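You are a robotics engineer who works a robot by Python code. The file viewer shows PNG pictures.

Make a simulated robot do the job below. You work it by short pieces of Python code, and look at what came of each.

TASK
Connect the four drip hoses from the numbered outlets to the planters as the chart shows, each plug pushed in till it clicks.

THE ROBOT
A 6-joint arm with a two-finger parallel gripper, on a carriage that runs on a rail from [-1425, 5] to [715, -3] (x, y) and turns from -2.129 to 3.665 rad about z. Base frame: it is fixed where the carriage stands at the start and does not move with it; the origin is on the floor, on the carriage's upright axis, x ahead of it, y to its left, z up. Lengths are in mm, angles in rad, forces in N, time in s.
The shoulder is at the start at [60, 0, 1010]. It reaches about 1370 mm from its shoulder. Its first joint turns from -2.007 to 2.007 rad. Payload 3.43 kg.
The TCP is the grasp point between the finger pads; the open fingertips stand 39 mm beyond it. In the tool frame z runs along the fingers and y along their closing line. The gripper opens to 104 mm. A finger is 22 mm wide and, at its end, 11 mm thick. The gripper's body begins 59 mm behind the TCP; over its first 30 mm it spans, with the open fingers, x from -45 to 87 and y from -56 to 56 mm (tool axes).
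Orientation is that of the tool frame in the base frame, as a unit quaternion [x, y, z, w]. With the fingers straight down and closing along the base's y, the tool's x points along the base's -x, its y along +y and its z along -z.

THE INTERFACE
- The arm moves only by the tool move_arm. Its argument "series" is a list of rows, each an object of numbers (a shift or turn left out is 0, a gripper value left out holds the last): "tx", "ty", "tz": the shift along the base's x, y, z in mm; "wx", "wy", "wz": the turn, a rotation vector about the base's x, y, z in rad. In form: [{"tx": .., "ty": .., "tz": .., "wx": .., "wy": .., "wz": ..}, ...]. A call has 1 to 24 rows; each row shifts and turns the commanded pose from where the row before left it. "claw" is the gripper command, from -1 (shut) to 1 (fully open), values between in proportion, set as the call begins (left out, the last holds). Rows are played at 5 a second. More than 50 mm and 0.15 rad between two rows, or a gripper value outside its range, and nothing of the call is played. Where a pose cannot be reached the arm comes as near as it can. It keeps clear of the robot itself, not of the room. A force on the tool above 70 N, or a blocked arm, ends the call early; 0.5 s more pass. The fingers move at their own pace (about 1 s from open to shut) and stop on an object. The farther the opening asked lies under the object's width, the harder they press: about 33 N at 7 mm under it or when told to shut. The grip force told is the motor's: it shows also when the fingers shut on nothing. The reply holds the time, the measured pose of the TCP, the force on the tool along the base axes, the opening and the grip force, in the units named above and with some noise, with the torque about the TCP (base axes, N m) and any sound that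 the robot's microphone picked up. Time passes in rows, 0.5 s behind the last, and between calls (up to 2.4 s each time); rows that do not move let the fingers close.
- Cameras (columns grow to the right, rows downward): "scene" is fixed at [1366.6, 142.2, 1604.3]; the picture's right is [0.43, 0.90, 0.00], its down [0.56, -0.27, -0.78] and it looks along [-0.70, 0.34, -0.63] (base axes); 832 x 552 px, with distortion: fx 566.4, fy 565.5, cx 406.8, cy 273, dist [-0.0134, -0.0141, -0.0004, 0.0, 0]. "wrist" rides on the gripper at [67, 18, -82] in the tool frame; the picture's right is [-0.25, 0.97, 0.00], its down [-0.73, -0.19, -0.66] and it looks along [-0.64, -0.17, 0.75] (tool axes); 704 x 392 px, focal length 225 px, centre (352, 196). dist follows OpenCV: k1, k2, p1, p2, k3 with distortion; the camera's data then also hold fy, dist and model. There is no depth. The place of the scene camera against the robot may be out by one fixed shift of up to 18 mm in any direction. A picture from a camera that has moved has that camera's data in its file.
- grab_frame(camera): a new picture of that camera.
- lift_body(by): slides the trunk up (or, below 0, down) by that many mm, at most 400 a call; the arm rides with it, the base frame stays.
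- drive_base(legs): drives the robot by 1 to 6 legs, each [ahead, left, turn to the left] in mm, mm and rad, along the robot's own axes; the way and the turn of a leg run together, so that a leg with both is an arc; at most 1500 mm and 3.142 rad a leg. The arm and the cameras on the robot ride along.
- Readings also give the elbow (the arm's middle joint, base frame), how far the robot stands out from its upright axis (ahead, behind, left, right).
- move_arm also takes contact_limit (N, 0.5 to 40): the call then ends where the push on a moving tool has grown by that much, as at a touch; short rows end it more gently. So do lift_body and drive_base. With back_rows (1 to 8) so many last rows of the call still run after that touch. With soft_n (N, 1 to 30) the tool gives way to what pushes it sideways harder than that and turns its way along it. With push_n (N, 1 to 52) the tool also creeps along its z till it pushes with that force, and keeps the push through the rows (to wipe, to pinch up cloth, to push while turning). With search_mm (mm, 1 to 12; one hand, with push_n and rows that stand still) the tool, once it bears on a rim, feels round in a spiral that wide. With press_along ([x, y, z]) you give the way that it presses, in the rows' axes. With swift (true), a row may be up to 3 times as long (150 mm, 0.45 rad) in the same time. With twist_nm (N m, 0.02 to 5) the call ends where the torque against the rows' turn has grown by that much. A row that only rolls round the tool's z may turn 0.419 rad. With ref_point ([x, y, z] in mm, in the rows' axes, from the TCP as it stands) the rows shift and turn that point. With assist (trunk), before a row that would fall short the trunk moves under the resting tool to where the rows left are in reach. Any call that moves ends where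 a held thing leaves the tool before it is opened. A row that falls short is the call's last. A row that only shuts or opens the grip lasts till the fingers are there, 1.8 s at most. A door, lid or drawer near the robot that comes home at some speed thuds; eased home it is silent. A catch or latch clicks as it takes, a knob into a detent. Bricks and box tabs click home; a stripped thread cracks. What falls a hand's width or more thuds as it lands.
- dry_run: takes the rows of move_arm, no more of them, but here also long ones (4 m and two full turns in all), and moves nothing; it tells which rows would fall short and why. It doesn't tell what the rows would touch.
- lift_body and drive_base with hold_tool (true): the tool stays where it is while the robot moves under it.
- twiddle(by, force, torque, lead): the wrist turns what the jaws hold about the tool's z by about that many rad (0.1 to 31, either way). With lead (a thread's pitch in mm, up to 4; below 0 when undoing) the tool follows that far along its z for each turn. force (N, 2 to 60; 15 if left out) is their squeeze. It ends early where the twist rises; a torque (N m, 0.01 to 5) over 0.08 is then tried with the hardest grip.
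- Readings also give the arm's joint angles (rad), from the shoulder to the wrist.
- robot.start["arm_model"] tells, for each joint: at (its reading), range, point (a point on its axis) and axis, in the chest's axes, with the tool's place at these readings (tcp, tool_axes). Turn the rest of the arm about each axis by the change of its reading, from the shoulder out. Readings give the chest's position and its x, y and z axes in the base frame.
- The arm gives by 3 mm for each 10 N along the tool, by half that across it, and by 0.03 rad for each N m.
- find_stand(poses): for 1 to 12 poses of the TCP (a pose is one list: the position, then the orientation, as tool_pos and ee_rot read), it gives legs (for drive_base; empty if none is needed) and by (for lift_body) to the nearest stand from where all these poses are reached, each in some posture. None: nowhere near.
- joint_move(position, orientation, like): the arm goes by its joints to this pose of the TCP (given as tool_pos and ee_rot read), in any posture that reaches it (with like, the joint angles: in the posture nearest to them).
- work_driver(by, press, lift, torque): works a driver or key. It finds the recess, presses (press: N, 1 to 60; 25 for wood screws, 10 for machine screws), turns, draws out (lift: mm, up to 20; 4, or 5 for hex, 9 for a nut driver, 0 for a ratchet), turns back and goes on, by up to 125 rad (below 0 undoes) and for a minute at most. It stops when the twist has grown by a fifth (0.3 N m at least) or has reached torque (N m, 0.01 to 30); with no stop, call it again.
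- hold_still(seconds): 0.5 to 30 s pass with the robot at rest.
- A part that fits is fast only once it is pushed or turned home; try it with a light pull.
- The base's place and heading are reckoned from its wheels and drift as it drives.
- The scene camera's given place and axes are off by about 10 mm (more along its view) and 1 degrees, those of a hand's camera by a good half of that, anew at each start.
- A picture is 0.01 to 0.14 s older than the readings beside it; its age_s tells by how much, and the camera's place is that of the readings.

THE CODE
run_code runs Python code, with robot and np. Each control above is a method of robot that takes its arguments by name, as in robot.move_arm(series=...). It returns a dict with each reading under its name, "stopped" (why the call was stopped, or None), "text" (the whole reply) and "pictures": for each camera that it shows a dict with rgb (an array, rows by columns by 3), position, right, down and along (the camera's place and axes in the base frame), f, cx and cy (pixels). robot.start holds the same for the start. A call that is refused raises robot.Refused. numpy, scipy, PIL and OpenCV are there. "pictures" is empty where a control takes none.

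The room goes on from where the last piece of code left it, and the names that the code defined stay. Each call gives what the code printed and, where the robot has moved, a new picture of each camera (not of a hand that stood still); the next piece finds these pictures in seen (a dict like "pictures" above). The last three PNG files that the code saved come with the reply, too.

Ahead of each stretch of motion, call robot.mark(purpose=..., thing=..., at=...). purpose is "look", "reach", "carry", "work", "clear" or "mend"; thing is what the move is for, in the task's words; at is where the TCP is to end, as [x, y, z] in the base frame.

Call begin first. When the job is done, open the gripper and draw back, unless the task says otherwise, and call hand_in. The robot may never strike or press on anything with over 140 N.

Request:
begin()

```text
The code runs in /workdir/runs/start0.
time_s: 0.0
tool_pos: [988.0, 1.6, 1102.6]
ee_rot: [0.0, 1.0, 0.0, 0.0]
contact_force: [-1.0, -0.1, 0.2]
moment: [-0.02, -0.01, -0.01]
width: 104.5
grip_force: 0.0
joint angles: [-0.002, 0.74, 0.0, 1.311, 0.0, 1.091, 0.002]
elbow: [556.7, 0.1, 1486.2]
trunk travel left (down, up): [-625.0, 365.0]
robot x, y, heading: [-3.5, 2.9, -0.0]
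stands out: [1043.0, 1656.0, 369.0, 247.0]
chest position: [-0.0, -0.3, 1010.7]
chest axes: [[1.0, 0.0, 0.0], [0.0, 1.0, 0.0], [0.0, 0.0, 1.0]]
at 0 s; pictures: scene, wrist
```

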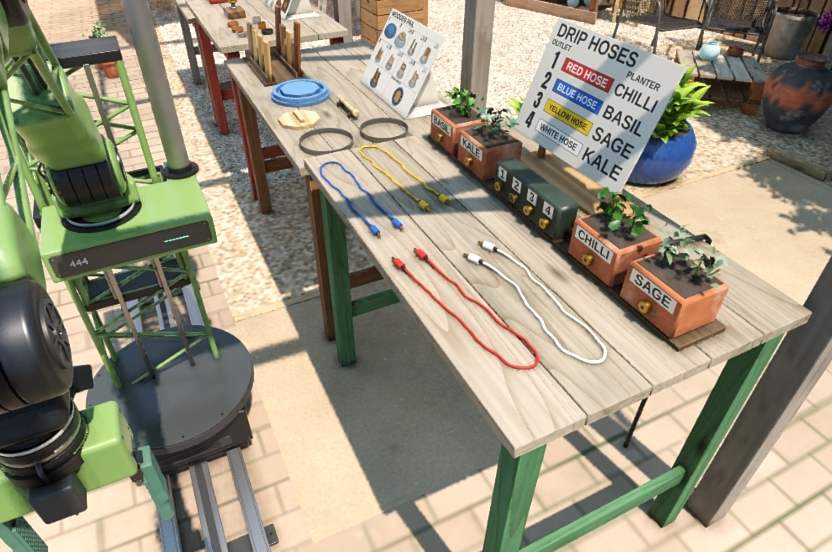

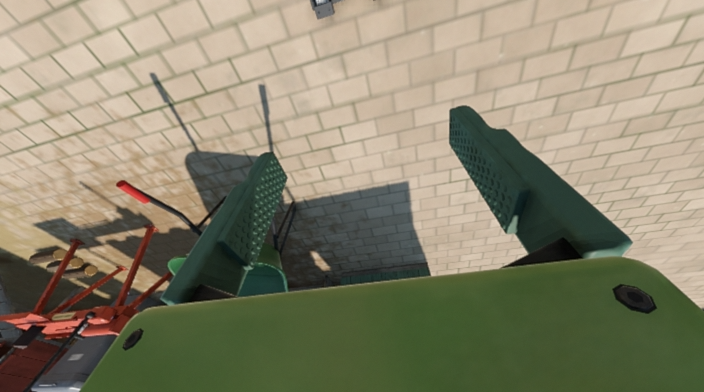

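```python
import cv2, json
from PIL import Image
s=robot.start
for k,v in s.items():
    if k!='pictures': print(k, v)
for c,p in s['pictures'].items():
    print(c,{k:v for k,v in p.items() if k!='rgb'})
im=s['pictures']['scene']['rgb']
Image.fromarray(im).save('scene0.png')
def crop(im,x0,y0,x1,y1,sc,name):
    Image.fromarray(im[y0:y1,x0:x1]).resize(((x1-x0)*sc,(y1-y0)*sc),Image.LANCZOS).save(name)
crop(im,410,10,740,360,4,'a.png')
crop(im,300,130,630,390,4,'b.png')
```

```text
stopped None
text time_s: 0.0
tool_pos: [988.0, 1.6, 1102.6]
ee_rot: [0.0, 1.0, 0.0, 0.0]
contact_force: [-1.0, -0.1, 0.2]
moment: [-0.02, -0.01, -0.01]
width: 104.5
grip_force: 0.0
joint angles: [-0.002, 0.74, 0.0, 1.311, 0.0, 1.091, 0.002]
elbow: [556.7, 0.1, 1486.2]
trunk travel left (down, up): [-625.0, 365.0]
robot x, y, heading: [-3.5, 2.9, -0.0]
stands out: [1043.0, 1656.0, 369.0, 247.0]
chest position: [-0.0, -0.3, 1010.7]
chest axes: [[1.0, 0.0, 0.0], [0.0, 1.0, 0.0], [0.0, 0.0, 1.0]]
time_s 0.0
tool_pos [988.0, 1.6, 1102.6]
ee_rot [0.0, 1.0, 0.0, 0.0]
contact_force [-1.0, -0.1, 0.2]
moment [-0.02, -0.01, -0.01]
width 104.5
grip_force 0.0
joint angles [-0.002, 0.74, 0.0, 1.311, 0.0, 1.091, 0.002]
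elbow [556.7, 0.1, 1486.2]
trunk travel left (down, up) [-625.0, 365.0]
robot x, y, heading [-3.5, 2.9, -0.0]
stands out [1043.0, 1656.0, 369.0, 247.0]
chest position [-0.0, -0.3, 1010.7]
chest axes [[1.0, 0.0, 0.0], [0.0, 1.0, 0.0], [0.0, 0.0, 1.0]]
arm_model {'at': [-0.00227, 0.7395, 0.0, 1.31092, 0.0, 1.09101, 0.00227], 'range': [[-1.95477, 1.95477], [-0.31416, 2.70526], [0.0, 0.0], [0.03491, 2.56563], [-2.86234, 2.86234], [-2.00713, 2.00713], [-3.00197, 3.00197]], 'point': [[60.0, 0.0, -100.0], [60.0, 0.0, 0.0], [199.5, 0.3, 152.9], [559.3, 1.1, 478.5], [711.3, 1.5, 451.7], [988.8, 2.1, 307.3], [988.8, 2.1, 237.3]], 'axis': [[0.0, 0.0, -1.0], [-0.0023, 1.0, 0.0], [0.0, 0.0, 0.0], [-0.0023, 1.0, 0.0], [0.8871, 0.002, -0.4615], [-0.0023, 1.0, 0.0], [0.0001, 0.0, -1.0]], 'slides': [False, False, False, False, False, False, False], 'tcp': [988.8, 2.1, 92.8], 'tool_axes': [[-1.0, 0.0, -0.0001], [0.0, 1.0, 0.0], [0.0001, 0.0, -1.0]]}
scene {'position': array([1366.6,  142.2, 1604.3]), 'right': array([0.4319, 0.9019, 0.    ]), 'down': array([ 0.5639, -0.27  , -0.7805]), 'along': array([-0.7039,  0.3371, -0.6252]), 'f': 566.4, 'cx': 406.8, 'cy': 273.0, 'fy': 565.5, 'dist': array([-0.0134, -0.0141, -0.0004,  0.    ,  0.    ]), 'model': 'radial', 'age_s': 0.076}
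wrist {'position': array([ 921.9,   19.1, 1184.8]), 'right': array([ 2.531e-01,  9.674e-01, -1.000e-04]), 'down': array([ 0.7281, -0.1905,  0.6585]), 'along': array([ 0.637 , -0.1668, -0.7526]), 'f': 224.9, 'cx': 352.0, 'cy': 196.0, 'age_s': 0.027}
at 0 s; pictures: scene0.png, a.png, b.png
```

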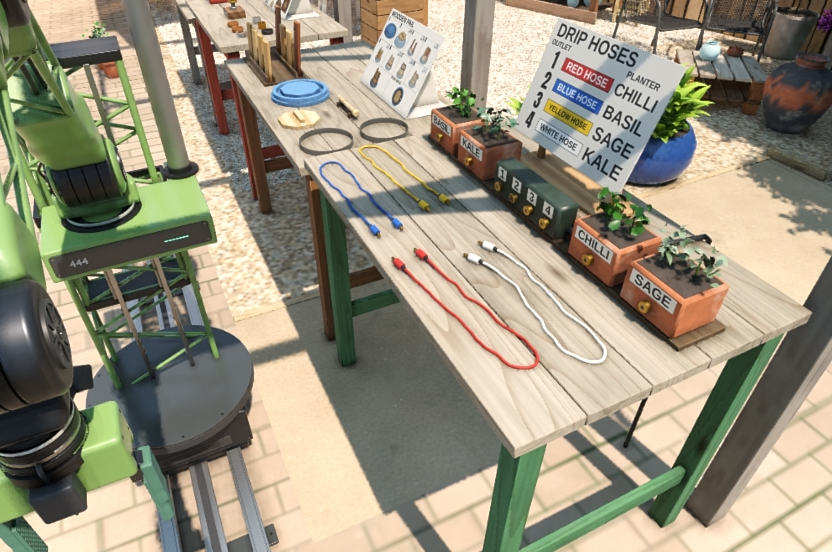

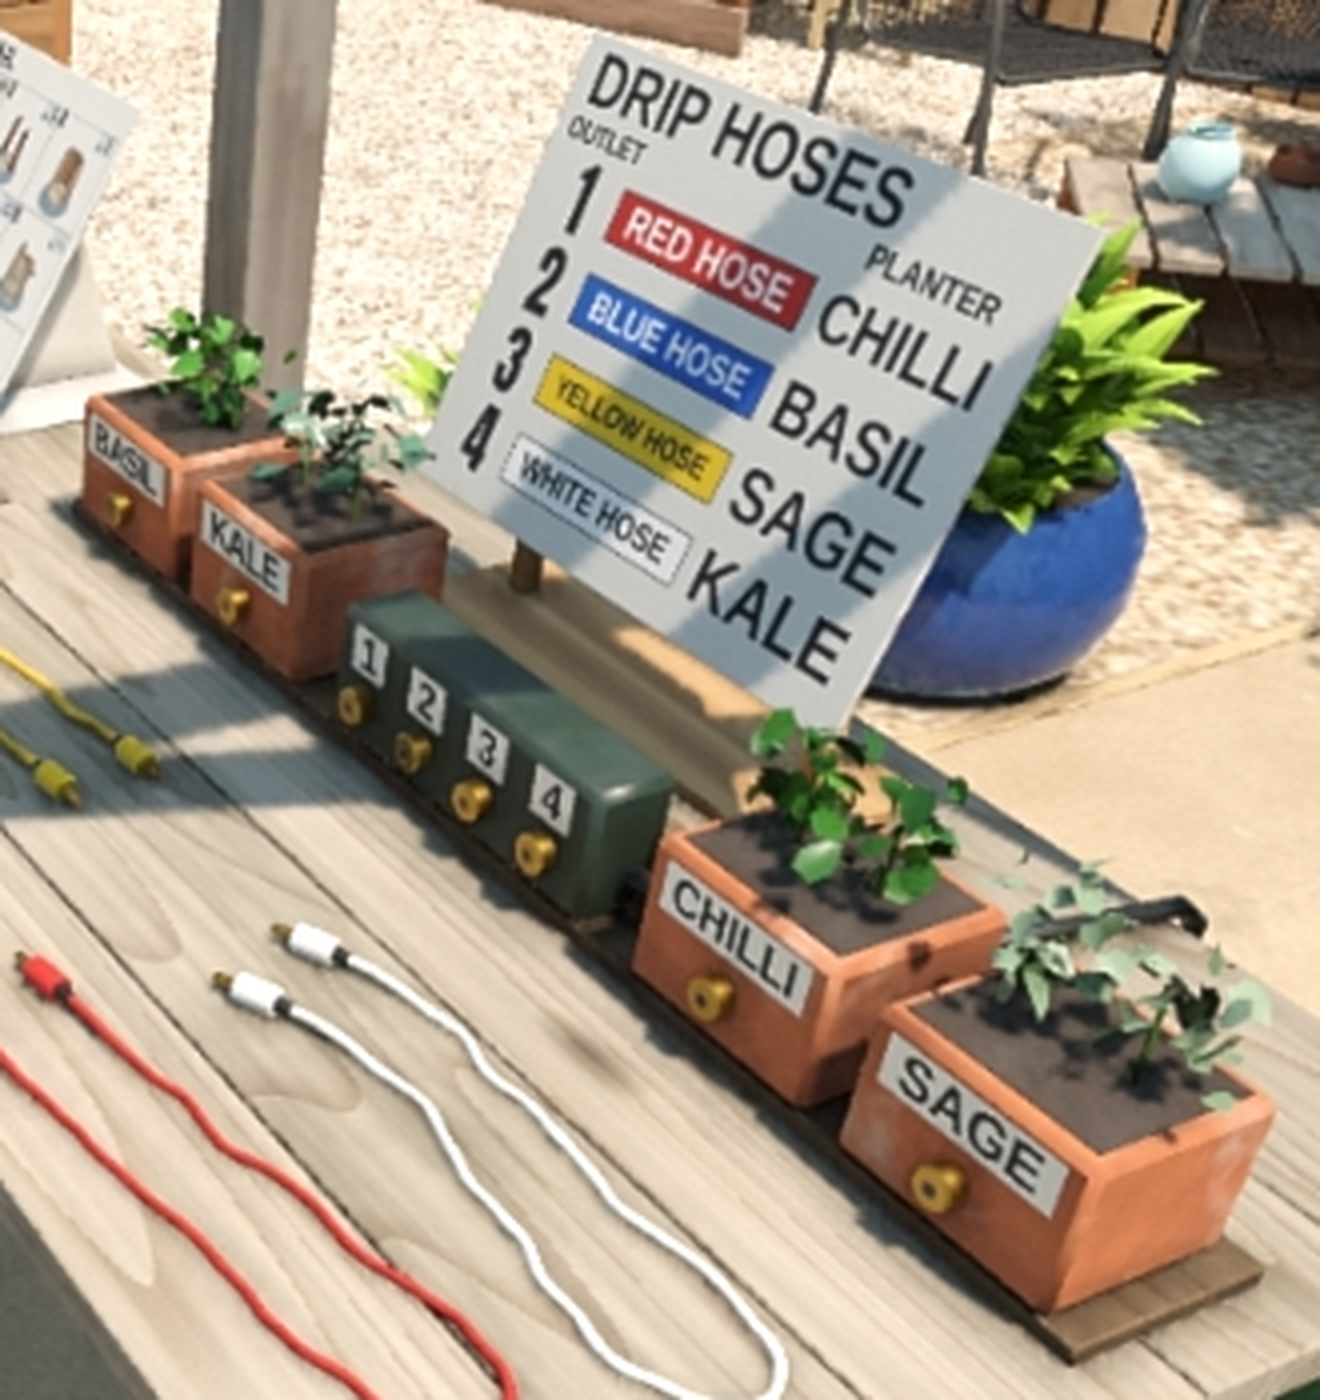

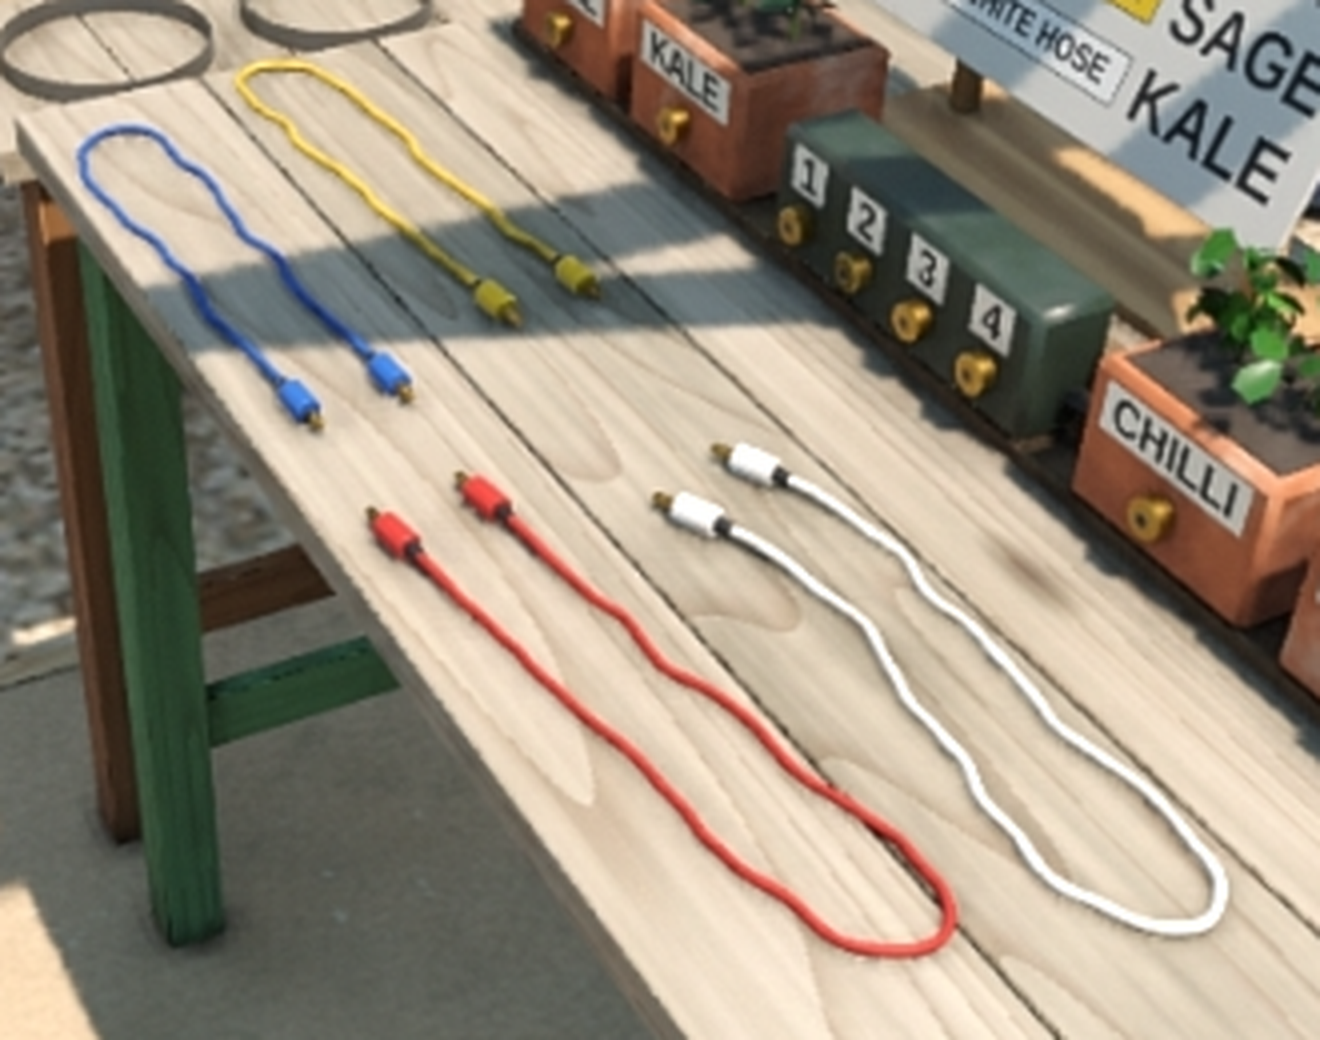

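```python
from scipy.spatial.transform import Rotation as Rot
np.set_printoptions(precision=1,suppress=True,linewidth=160)
def ray(cam,u,v):
    fx=cam['f']; fy=cam.get('fy',fx)
    if 'dist' in cam:
        K=np.array([[fx,0,cam['cx']],[0,fy,cam['cy']],[0,0,1]])
        x,y=cv2.undistortPoints(np.array([[[u,v]]],float),K,np.array(cam['dist'],float))[0,0]
    else: x=(u-cam['cx'])/fx;y=(v-cam['cy'])/fy
    d=np.array(cam['right'])*x+np.array(cam['down'])*y+np.array(cam['along'])
    return np.array(cam['position'],float),d/np.linalg.norm(d)
def onz(cam,u,v,z):
    o,d=ray(cam,u,v); return o+d*(z-o[2])/d[2]
def onplane(cam,u,v,p,n):
    o,d=ray(cam,u,v); return o+d*np.dot(np.array(p)-o,n)/np.dot(d,n)
def proj(cam,P):
    P=np.array(P,float)-cam['position']
    x=P@cam['right'];y=P@cam['down'];z=P@cam['along']
    x=x/z;y=y/z
    if 'dist' in cam:
        k1,k2,p1,p2,k3=cam['dist'];r2=x*x+y*y;f=1+k1*r2+k2*r2*r2+k3*r2**3
        x,y=x*f+2*p1*x*y+p2*(r2+2*x*x),y*f+p1*(r2+2*y*y)+2*p2*x*y
    return np.array([cam['cx']+cam['f']*x,cam['cy']+cam.get('fy',cam['f'])*y]).T
SC=s['pictures']['scene']
fr=[robot.grab_frame(camera='scene') for i in range(8)]
print(fr[0].keys())
def getpic(r,c): return r['pictures'][c] if 'pictures' in r else r
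avg=np.mean([getpic(f,'scene')['rgb'] for f in fr],0).astype(np.uint8)
scene_avg0=avg
Image.fromarray(avg).resize((1664,1104),Image.LANCZOS).save('a.png')
for n,(u,v) in dict(legA=(346,366),legB=(662,527),legB2=(650,514)).items(): print(n,onz(SC,u,v,0))
for z in (700,750,800,850,900):
    print(z,[onz(SC,u,v,z) for u,v in [(514,449),(811,312),(305,159)]])
```

```text
dict_keys(['stopped', 'text', 'taken', 'pictures'])
legA [-33. 559.   0.]
legB [ 953.3 1165.8    0. ]
legB2 [ 907.3 1163.3    0. ]
700 [array([902.3, 583.5, 700. ]), array([ 897.3, 1431.2,  700. ]), array([-364.4,  585.6,  700. ])]
750 [array([928. , 559.1, 750. ]), array([ 923.2, 1359.9,  750. ]), array([-268.7,  561. ,  750. ])]
800 [array([953.6, 534.7, 800. ]), array([ 949.2, 1288.7,  800. ]), array([-173. ,  536.5,  800. ])]
850 [array([979.3, 510.3, 850. ]), array([ 975.1, 1217.4,  850. ]), array([-77.3, 512. , 850. ])]
900 [array([1005. ,  485.9,  900. ]), array([1001.1, 1146.1,  900. ]), array([ 18.4, 487.5, 900. ])]
at 0 s; pictures: a.png
```

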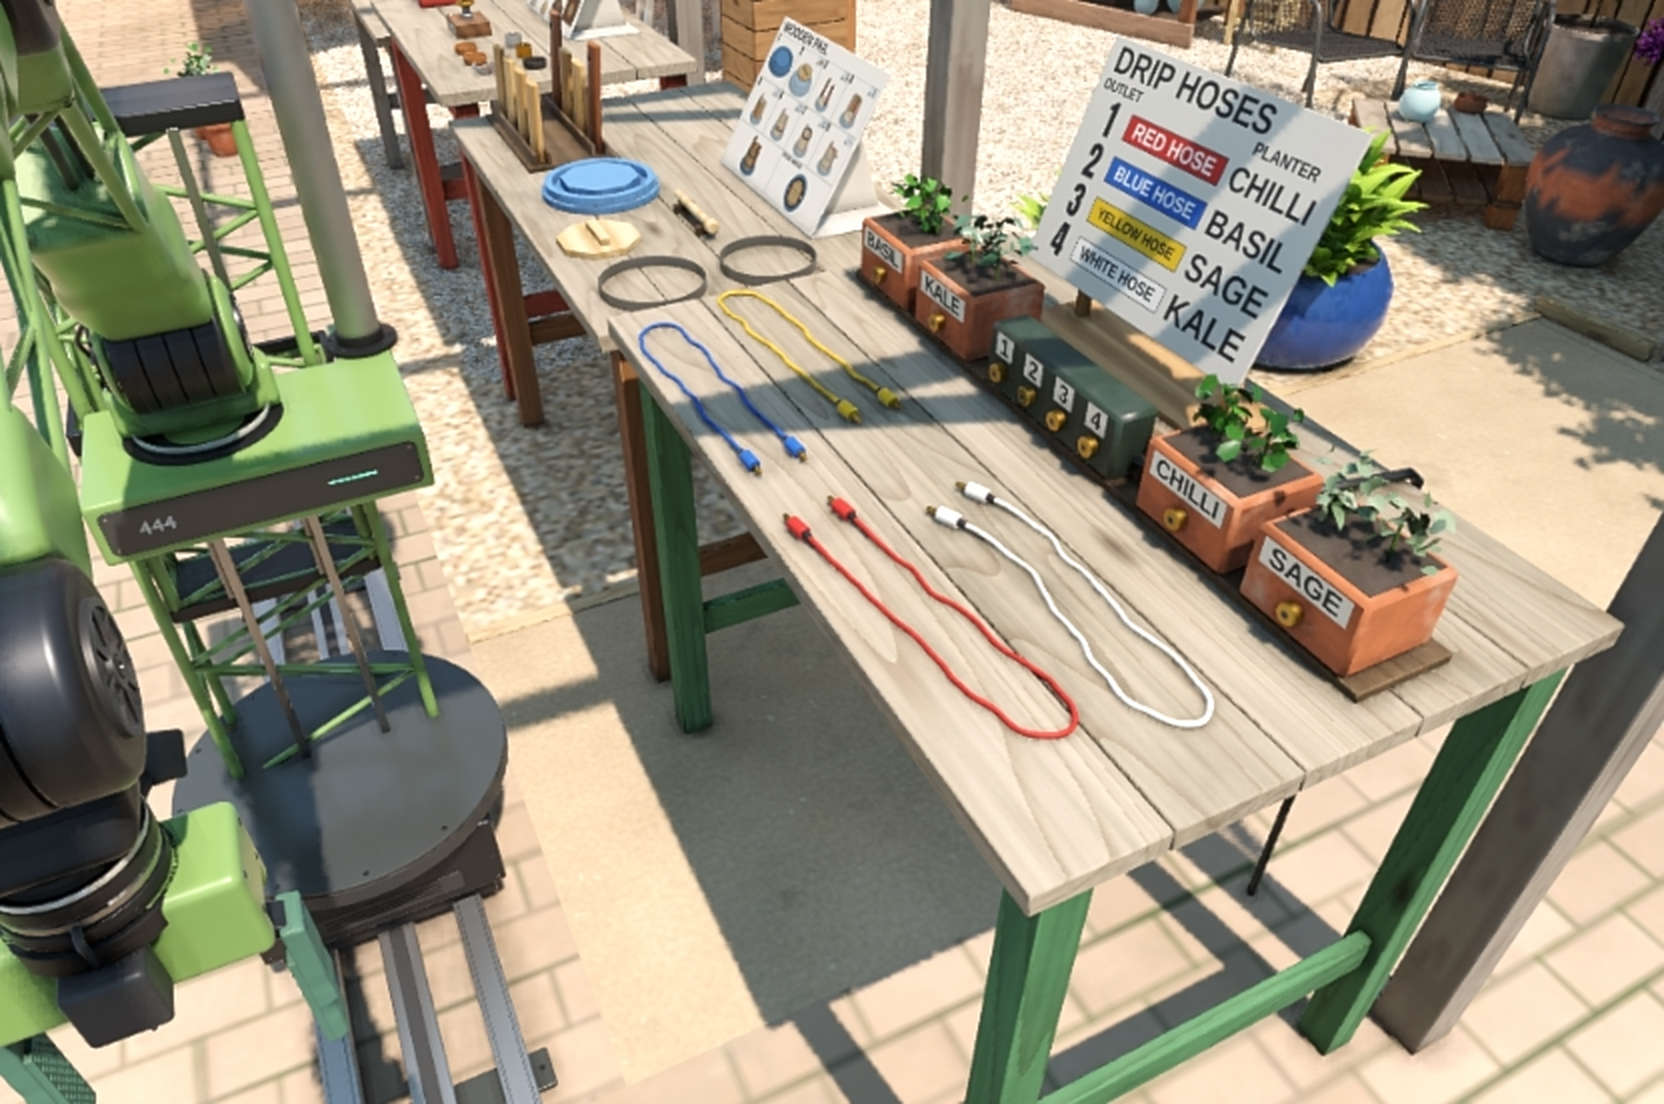

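```python
ZT=835
def topview(cam,im,z,x0=-150,x1=1000,y0=480,y1=1260,sc=1.3,name='a.png',grid=True):
    xs=np.arange(x0,x1,1/sc); ys=np.arange(y1,y0,-1/sc)
    X,Y=np.meshgrid(xs,ys)
    P=np.stack([X.ravel(),Y.ravel(),np.full(X.size,z)],1)
    uv=proj(cam,P).astype(np.float32)
    dep=(P-cam['position'])@cam['along']
    uv[dep<5]=-10
    out=cv2.remap(im,uv[:,0].reshape(X.shape),uv[:,1].reshape(X.shape),cv2.INTER_CUBIC)
    out=np.ascontiguousarray(out)
    if grid:
        st=100 if x1-x0>450 else 20
        for x in range(int(np.ceil(x0/st))*st,int(x1),st):
            cv2.line(out,(int((x-x0)*sc),0),(int((x-x0)*sc),10),(255,0,0),1); cv2.putText(out,str(x),(int((x-x0)*sc)-12,24),0,0.4,(255,0,0),1)
            for y in range(int(np.ceil(y0/st))*st,int(y1),st): cv2.drawMarker(out,(int((x-x0)*sc),int((y1-y)*sc)),(255,0,255),0,5)
        for y in range(int(np.ceil(y0/st))*st,int(y1),st):
            cv2.putText(out,str(y),(2,int((y1-y)*sc)+4),0,0.4,(255,0,0),1)
    Image.fromarray(out).save(name)
topview(SC,avg,ZT+8)
# base strip front edge
for n,(u,v) in dict(strip_corner=(410+1072/4,10+1360/4),strip_back=(410+1262/4,10+1288/4),strip_left=(410+70/4,10+515/4)).items(): print(n,onz(SC,u,v,ZT))
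for n,(u,v) in dict(sage_br=(410+1055/4,10+1312/4),sage_bl=(410+842/4,10+1145/4),chilli_br=(410+800/4,10+1105/4),chilli_bl=(410+635/4,10+975/4),man_br=(410+575/4,10+915/4),kale_br=(410+295/4,10+680/4),basil_bl=(410+82/4,10+500/4)).items(): print(n,onz(SC,u,v,ZT+12))
```

```text
strip_corner [926.2 913.5 835. ]
strip_back [ 931.4 1033.4  835. ]
strip_left [-71.3 901.7 835. ]
sage_br [906.8 917.9 847. ]
sage_bl [770.7 910.6 847. ]
chilli_br [736.6 912.9 847. ]
chilli_bl [608.2 906.9 847. ]
man_br [546.4 912.3 847. ]
kale_br [241.7 910.7 847. ]
basil_bl [-68.3 910.2 847. ]
at 0 s; pictures: a.png
```

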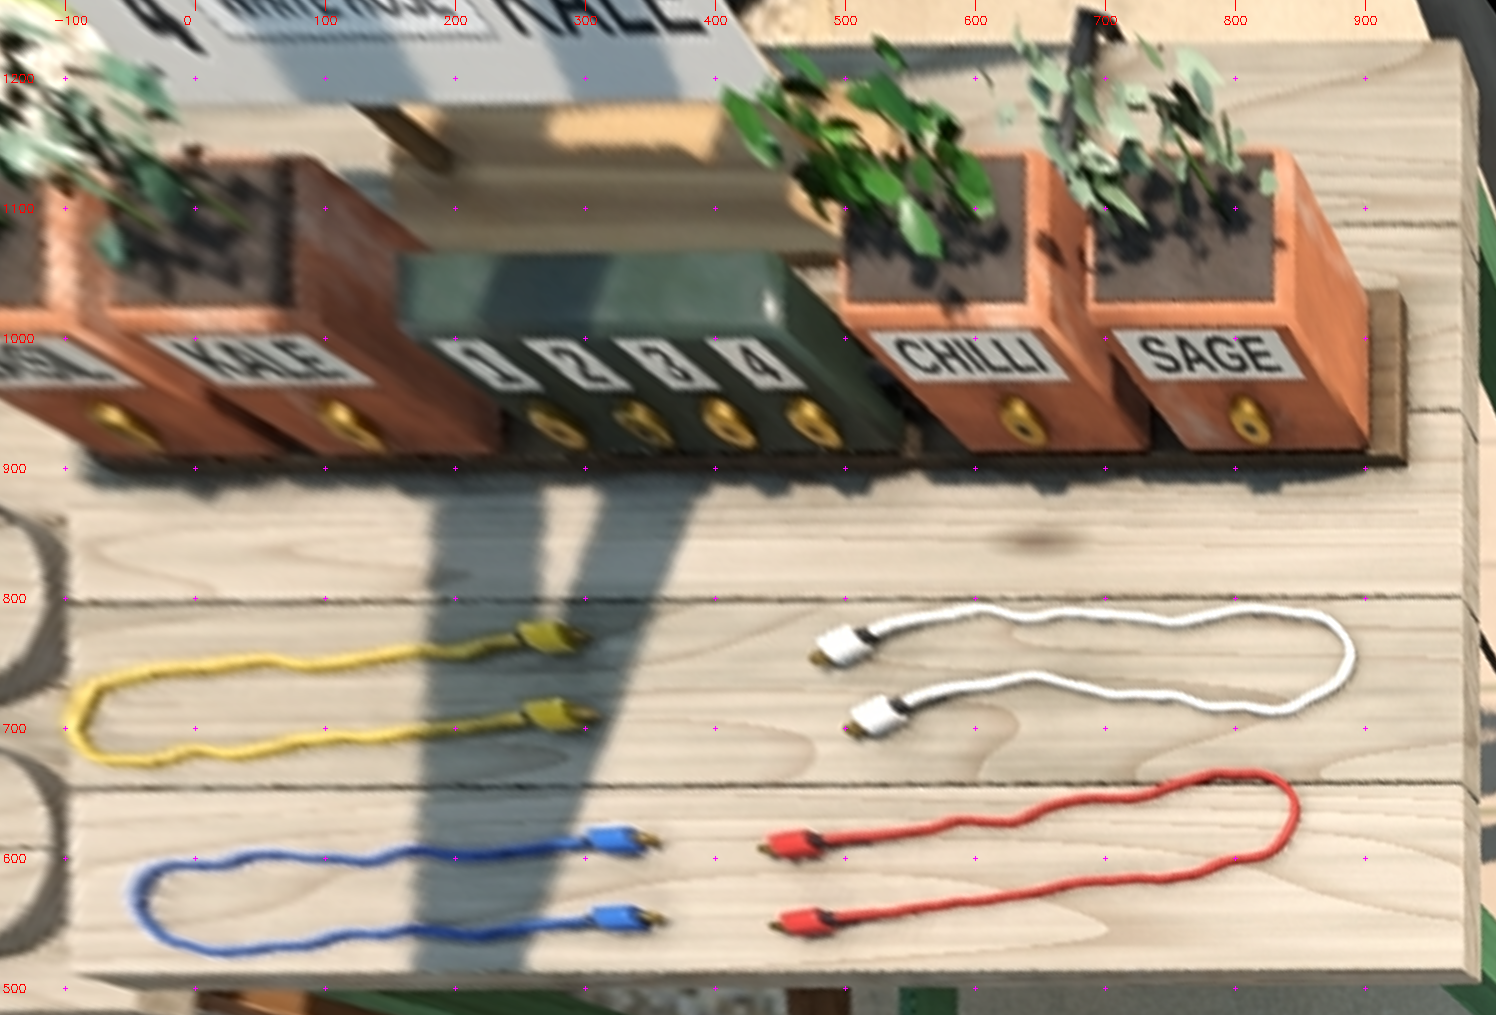

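```python
socks_px=dict(BASIL=(410+116/4,10+511/4),KALE=(410+228/4,10+606/4),o1=(410+349/4,10+707/4),o2=(410+408/4,10+753/4),o3=(410+467/4,10+802/4),o4=(410+531/4,10+856/4),CHILLI=(410+705/4,10+1000/4),SAGE=(410+931/4,10+1190/4))
socks_px={k:(u-0.375,v-0.375) for k,(u,v) in socks_px.items()}
for y in (890,900):
  for k,(u,v) in socks_px.items(): print(y,k,onplane(SC,u,v,[0,y,0],[0,1,0]))
for n,(u,v) in dict(sage_tr=(410+1095/4,10+1165/4),man_tr=(410+603/4,10+800/4),kale_tr=(410+302/4,10+560/4)).items(): print(n,onplane(SC,u,v,[0,910,0],[0,1,0]))
for n,(u,v) in dict(chilli_leaf=(410+775/4,10+715/4),sage_leaf=(410+1085/4,10+865/4)).items(): print(n,onplane(SC,u,v,[0,970,0],[0,1,0]))
for n,(u,v) in dict(sign_bl=(410+410/4,10+465/4),sign_tl=(410+597/4,10+35/4),sign_tr=(410+1105/4,10+228/4)).items(): print(n,onplane(SC,u,v,[0,1080,0],[0,1,0]))
crop(avg,480,150,600,250,10,'a.png')
crop(avg,380,225,520,285,10,'b.png')
crop(avg,570,230,690,330,10,'c.png')
```

```text
890 BASIL [ 20.1 890.  880.8]
890 KALE [181.7 890.  879.8]
890 o1 [332.8 890.  880. ]
890 o2 [398.8 890.  882.2]
890 o3 [461.  890.  882.4]
890 o4 [524.2 890.  882.1]
890 CHILLI [676.5 890.  883. ]
890 SAGE [841.3 890.  882.7]
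900 BASIL [  2.1 900.  871.1]
900 KALE [165.8 900.  870.1]
900 o1 [319.  900.  870.3]
900 o2 [385.9 900.  872.5]
900 o3 [448.9 900.  872.7]
900 o4 [513.  900.  872.4]
900 CHILLI [667.3 900.  873.4]
900 SAGE [834.3 900.  873.1]
sage_tr [902.2 910.  938.6]
man_tr [552.9 910.  929.8]
kale_tr [237.5 910.  933.6]
chilli_leaf [603.6 970.  995.5]
sage_leaf [ 806.1  970.  1023.1]
sign_bl [ 113.  1080.   916.3]
sign_tl [ 243.5 1080.  1240.3]
sign_tr [ 628.3 1080.  1244.7]
at 0 s; pictures: a.png, b.png, c.png
```

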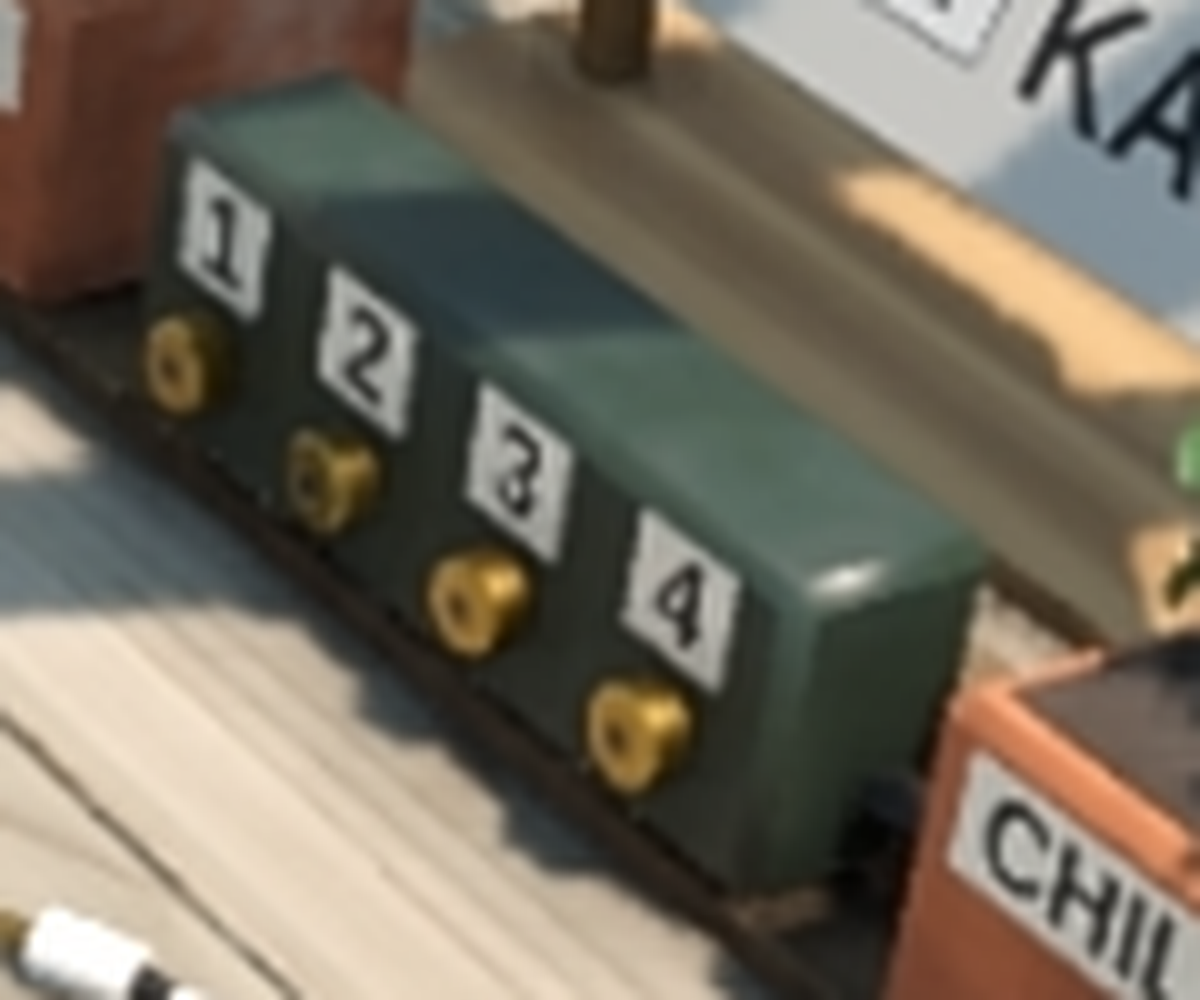

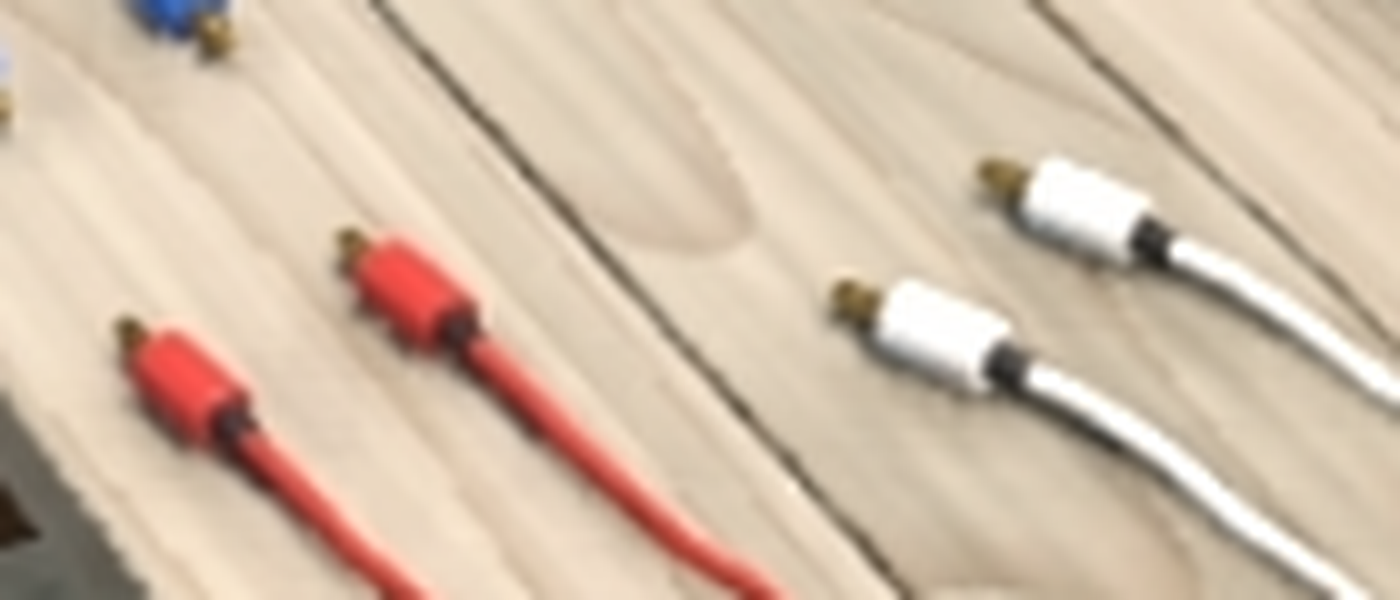

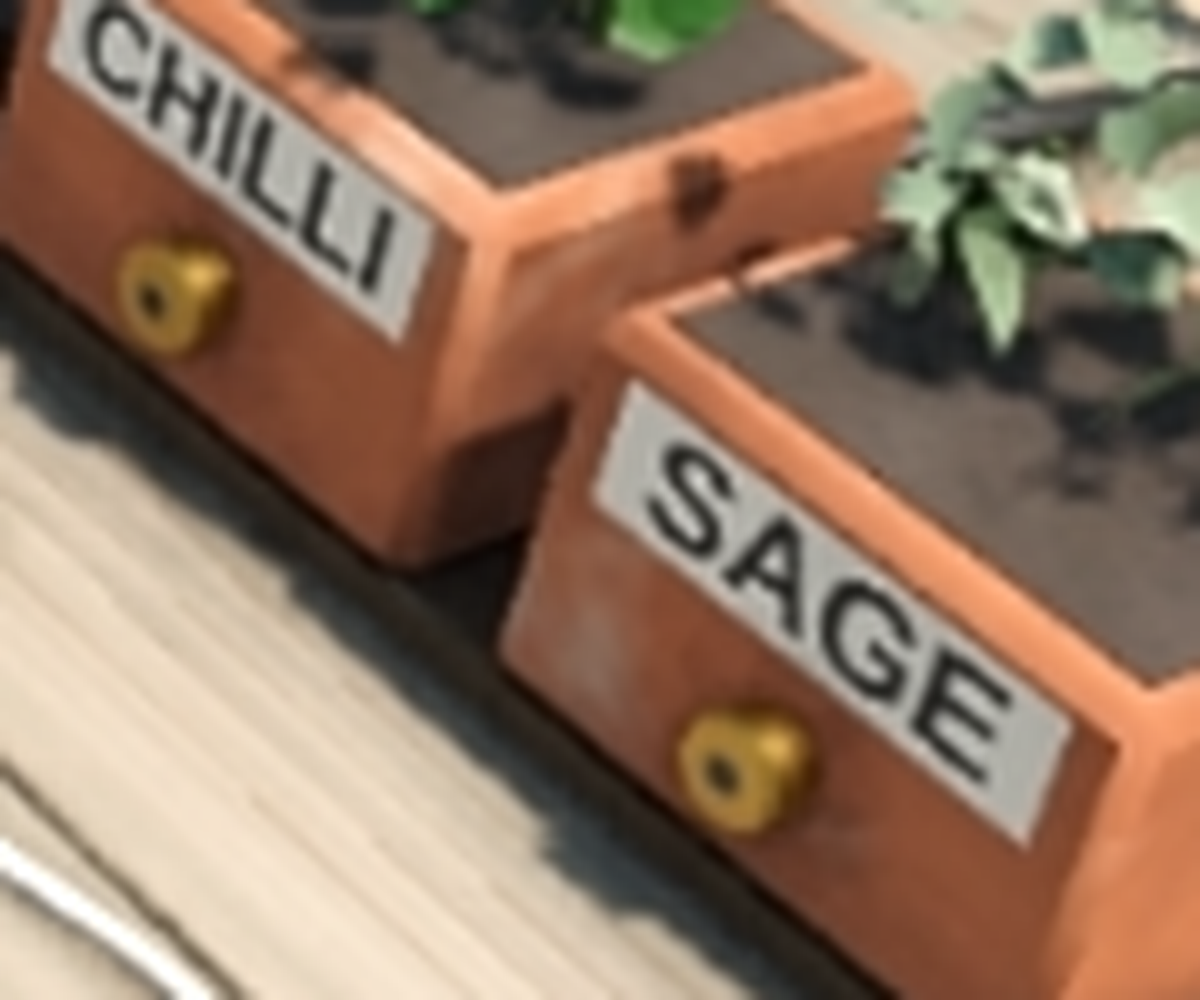

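```python
from scipy.optimize import least_squares
AM=s['arm_model']
def fk(q):
    R=np.eye(3);t=np.zeros(3);pts=[]
    for i in range(7):
        a=np.array(AM['axis'][i],float)
        p=np.array(AM['point'][i],float)
        pts.append(R@p+t)
        if np.linalg.norm(a)<.5: continue
        Ri=Rot.from_rotvec(a/np.linalg.norm(a)*(q[i]-AM['at'][i])).as_matrix()
        t=R@(p-Ri@p)+t; R=R@Ri
    return R@np.array(AM['tcp'])+t, R@np.array(AM['tool_axes']).T, pts
def ik(P,Rt,cx,hd,cz,q0):
    Rb=Rot.from_rotvec([0,0,hd]).as_matrix()
    Pc=Rb.T@(np.array(P)-[cx,0,cz]);Rc=Rb.T@Rt
    def f(x):
        q=np.insert(x,2,0);p,R,_=fk(q)
        return np.r_[(p-Pc)/300,Rot.from_matrix(R@Rc.T).as_rotvec()]
    r=least_squares(f,np.delete(q0,2))
    return np.insert(r.x,2,0),r.cost
TH=np.radians(18)
def Rtool(yaw,th=None):
    # yaw: direction in which the plug's tip points; fingers lean towards the tip by th; camera on the hose side
    th=TH if th is None else th
    d=np.array([np.cos(yaw),np.sin(yaw),0]);up=np.array([0,0,1.])
    z=d*np.sin(th)-up*np.cos(th);x=-d*np.cos(th)-up*np.sin(th)
    return np.stack([x,np.cross(z,x),z],1)
T=dict(W1=([497,762,875],np.radians(200)),o4=([519,880,905],np.pi/2),W2=([523,708,875],np.radians(200)),KALE=([174,880,905],np.pi/2),YA=([265,770,875],0),YB=([272,711,875],0),SAGE=([838,880,905],np.pi/2),R1=([462,611,875],np.pi),R2=([470,550,875],np.pi),B2=([328,553,875],0),BASIL=([11,880,905],np.pi/2))
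np.set_printoptions(precision=2)
for cx,hd,cz in [(300,1.1,660),(400,1.2,660),(400,1.2,610)]:
    print(cx,hd,cz)
    for k,(P,yaw) in T.items():
        q,c=ik(P,Rtool(yaw),cx,hd,cz,np.array([0,0.3,0,1.9,0,0.8,0]))
        print('  ',k,q,round(c,6))
print('pole',onz(SC,178,170,900),onz(SC,178,170,930))
print(robot.find_stand(poses=[list(map(float,P))+list(Rot.from_matrix(Rtool(y)).as_quat()) for P,y in T.values()]))
```

```text
300 1.1 660
   W1 [-0.16  0.45  0.    1.63  0.26  1.27 -2.33] 0.0
   o4 [-0.22  0.46  0.    1.54  0.1   0.84 -0.3 ] 0.0
   W2 [-0.11  0.39  0.    1.72  0.25  1.24 -2.39] 0.0
   KALE [-0.67  0.45  0.    1.56 -0.08  0.83  0.25] 0.0
   YA [-0.65  0.4   0.    1.72 -0.35  1.11  1.92] 0.0
   YB [-0.65  0.32  0.    1.85 -0.36  1.06  1.94] 0.0
   SAGE [ 0.12  0.66  0.    1.16  0.2   1.07 -0.67] 0.0
   R1 [-0.12  0.23  0.    2.    0.34  1.05 -2.11] 0.0
   R2 [-0.07  0.16  0.    2.1   0.34  1.04 -2.16] 0.0
   B2 [-0.6   0.11  0.    2.16 -0.39  0.95  1.94] 0.0
   BASIL [-0.86  0.51  0.    1.44 -0.15  0.9   0.47] 0.0
400 1.2 660
   W1 [-0.18  0.42  0.    1.69  0.29  1.22 -2.23] 0.0
   o4 [-0.24  0.43  0.    1.59  0.05  0.81 -0.16] 0.0
   W2 [-0.13  0.35  0.    1.79  0.28  1.19 -2.29] 0.0
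   KALE [-0.69  0.48  0.    1.51 -0.13  0.86  0.38] 0.0
   YA [-0.67  0.43  0.    1.67 -0.33  1.16  2.02] 0.0
   YB [-0.69  0.35  0.    1.8  -0.33  1.11  2.06] 0.0
   SAGE [ 0.13  0.58  0.    1.32  0.18  0.97 -0.58] 0.0
   R1 [-0.18  0.19  0.    2.05  0.37  0.99 -1.98] 0.0
   R2 [-0.14  0.12  0.    2.16  0.37  0.98 -2.02] 0.0
   B2 [-0.68  0.13  0.    2.13 -0.36  1.01  2.09] 0.0
   BASIL [-0.87  0.57  0.    1.33 -0.18  0.97  0.58] 0.0
400 1.2 610
   W1 [-0.18  0.39  0.    1.62  0.28  1.31 -2.2 ] 0.0
   o4 [-0.24  0.41  0.    1.52  0.05  0.91 -0.15] 0.0
   W2 [-0.13  0.33  0.    1.72  0.27  1.28 -2.26] 0.0
   KALE [-0.69  0.46  0.    1.43 -0.12  0.96  0.37] 0.0
   YA [-0.67  0.4   0.    1.6  -0.32  1.25  1.99] 0.0
   YB [-0.69  0.32  0.    1.73 -0.32  1.21  2.02] 0.0
   SAGE [ 0.13  0.56  0.    1.24  0.17  1.07 -0.56] 0.0
   R1 [-0.18  0.15  0.    1.98  0.35  1.1  -1.93] 0.0
   R2 [-0.14  0.08  0.    2.08  0.35  1.08 -1.98] 0.0
   B2 [-0.68  0.1   0.    2.06 -0.33  1.11  2.05] 0.0
   BASIL [-0.87  0.56  0.    1.25 -0.17  1.06  0.56] 0.0
pole [-66.14 172.79 900.  ] [ -5.12 171.49 930.  ]
{'stopped': None, 'text': 'legs: None\nby: None', 'legs': None, 'by': None, 'pictures': {}}
at 0 s; pictures: scene, wrist
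```

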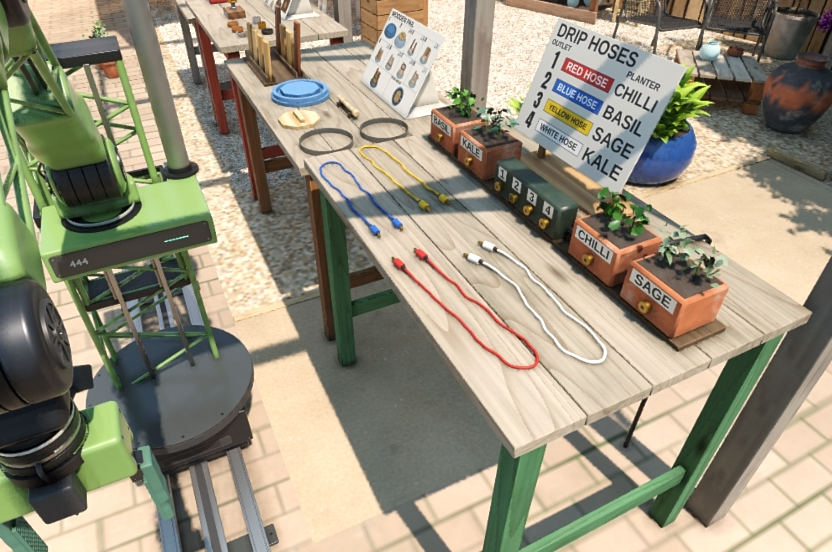

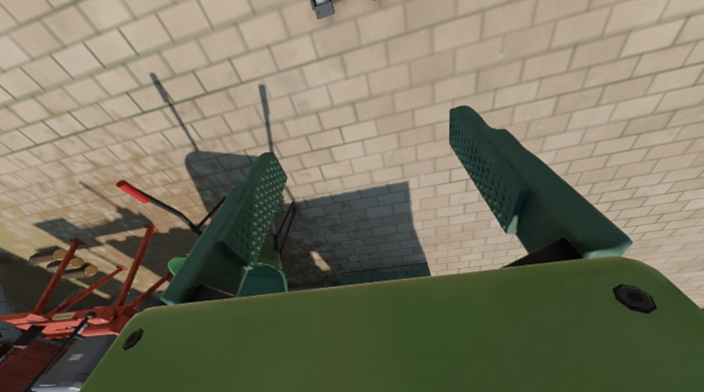

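```python
def pose7(P,R): return [float(a) for a in P]+[float(a) for a in Rot.from_matrix(R).as_quat()]
for k,(P,y) in T.items():
    print(k,robot.find_stand(poses=[pose7(P,Rtool(y))])['text'].replace('\n',' '))
for ks in (['W1','o4','W2','KALE'],['YA','YB','SAGE'],['R1','R2','B2'],['BASIL','SAGE'],['BASIL','SAGE','B2'],['BASIL','SAGE','R2']):
    print(ks,robot.find_stand(poses=[pose7(T[k][0],Rtool(T[k][1])) for k in ks])['text'].replace('\n',' '))
```

```text
W1 legs: [[78.6, -0.3, 0.0], [0.0, 0.0, -0.262]] by: 0.0
o4 legs: [[150.0, -0.6, 0.0]] by: 0.0
W2 legs: [[0.0, 0.0, -0.262]] by: 0.0
KALE legs: [] by: 0.0
YA legs: [] by: 0.0
YB legs: [] by: 0.0
SAGE legs: [[450.0, -1.7, 0.0]] by: 0.0
R1 legs: [[0.0, 0.0, -0.262]] by: 0.0
R2 legs: [[78.6, -0.3, 0.0], [0.0, 0.0, -0.262]] by: 0.0
B2 legs: [] by: 0.0
BASIL legs: [] by: 0.0
['W1', 'o4', 'W2', 'KALE'] legs: [[228.6, -0.8, 0.0]] by: 0.0
['YA', 'YB', 'SAGE'] legs: None by: None
['R1', 'R2', 'B2'] legs: [[78.6, -0.3, 0.0], [0.0, 0.0, -0.262]] by: 0.0
['BASIL', 'SAGE'] legs: [[153.6, -0.6, 0.0], [0.0, 0.0, 0.524]] by: 0.0
['BASIL', 'SAGE', 'B2'] legs: None by: None
['BASIL', 'SAGE', 'R2'] legs: None by: None
at 0 s; pictures: scene, wrist
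```

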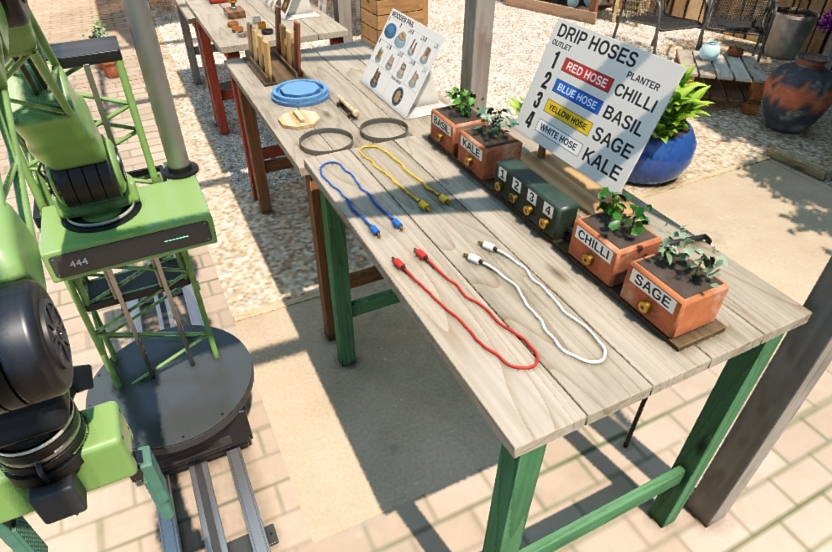

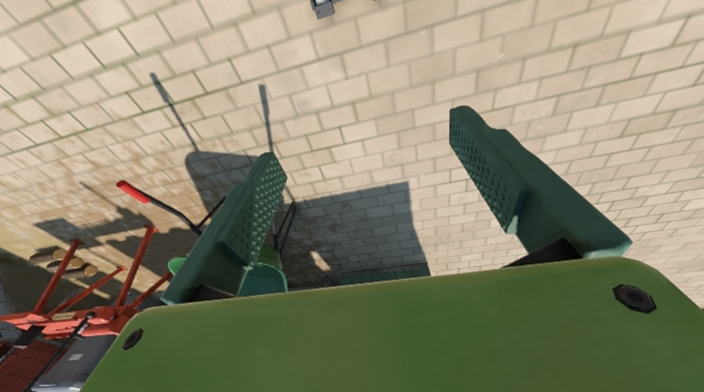

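```python
def row(dp,dw): return dict(tx=float(dp[0]),ty=float(dp[1]),tz=float(dp[2]),wx=float(dw[0]),wy=float(dw[1]),wz=float(dw[2]))
def rel(P,R,cx,hd,cz):
    Rb=Rot.from_rotvec([0,0,hd]).as_matrix()
    return Rb.T@(np.array(P)-[cx,0,cz])+[0,0,1010.7],Rb.T@R
p0=np.array(s['tool_pos']);R0=Rot.from_quat(s['ee_rot']).as_matrix()
def dry(seq,p,R):
    rows=[]
    for P,Rt in seq:
        rows.append(row(P-p,Rot.from_matrix(Rt@R.T).as_rotvec()));p,R=P,Rt
    return robot.dry_run(series=rows)
for ks in (['W1','o4','W2','KALE'],['YA','o4','YB','SAGE'],['R1','o4','R2','o4'],['B2','BASIL']):
    print(ks,dry([rel(T[k][0],Rtool(T[k][1]),380,1.2,680) for k in ks],p0,R0)['text'])
```

```text
['W1', 'o4', 'W2', 'KALE'] would fall short: row 4 (row 4: the arm would meet the robot's body; short by 195.0 mm and 0.96 rad; no clear posture reaches the last pose from here; with assist the robot looks for a place from which the rows are in reach)
['YA', 'o4', 'YB', 'SAGE'] would fall short: row 1, 2, 3, 4 (row 1: the arm would meet the robot's body; short by 194.0 mm and 0.471 rad; another posture of the arm reaches the last pose; with assist the robot looks for a place from which the rows are in reach)
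['R1', 'o4', 'R2', 'o4'] every row is in reach
['B2', 'BASIL'] would fall short: row 1, 2 (row 1: the arm would meet the robot's body; short by 166.0 mm and 0.367 rad; no clear posture reaches the last pose from here; with assist the robot looks for a place from which the rows are in reach)
at 0 s; pictures: scene, wrist
```

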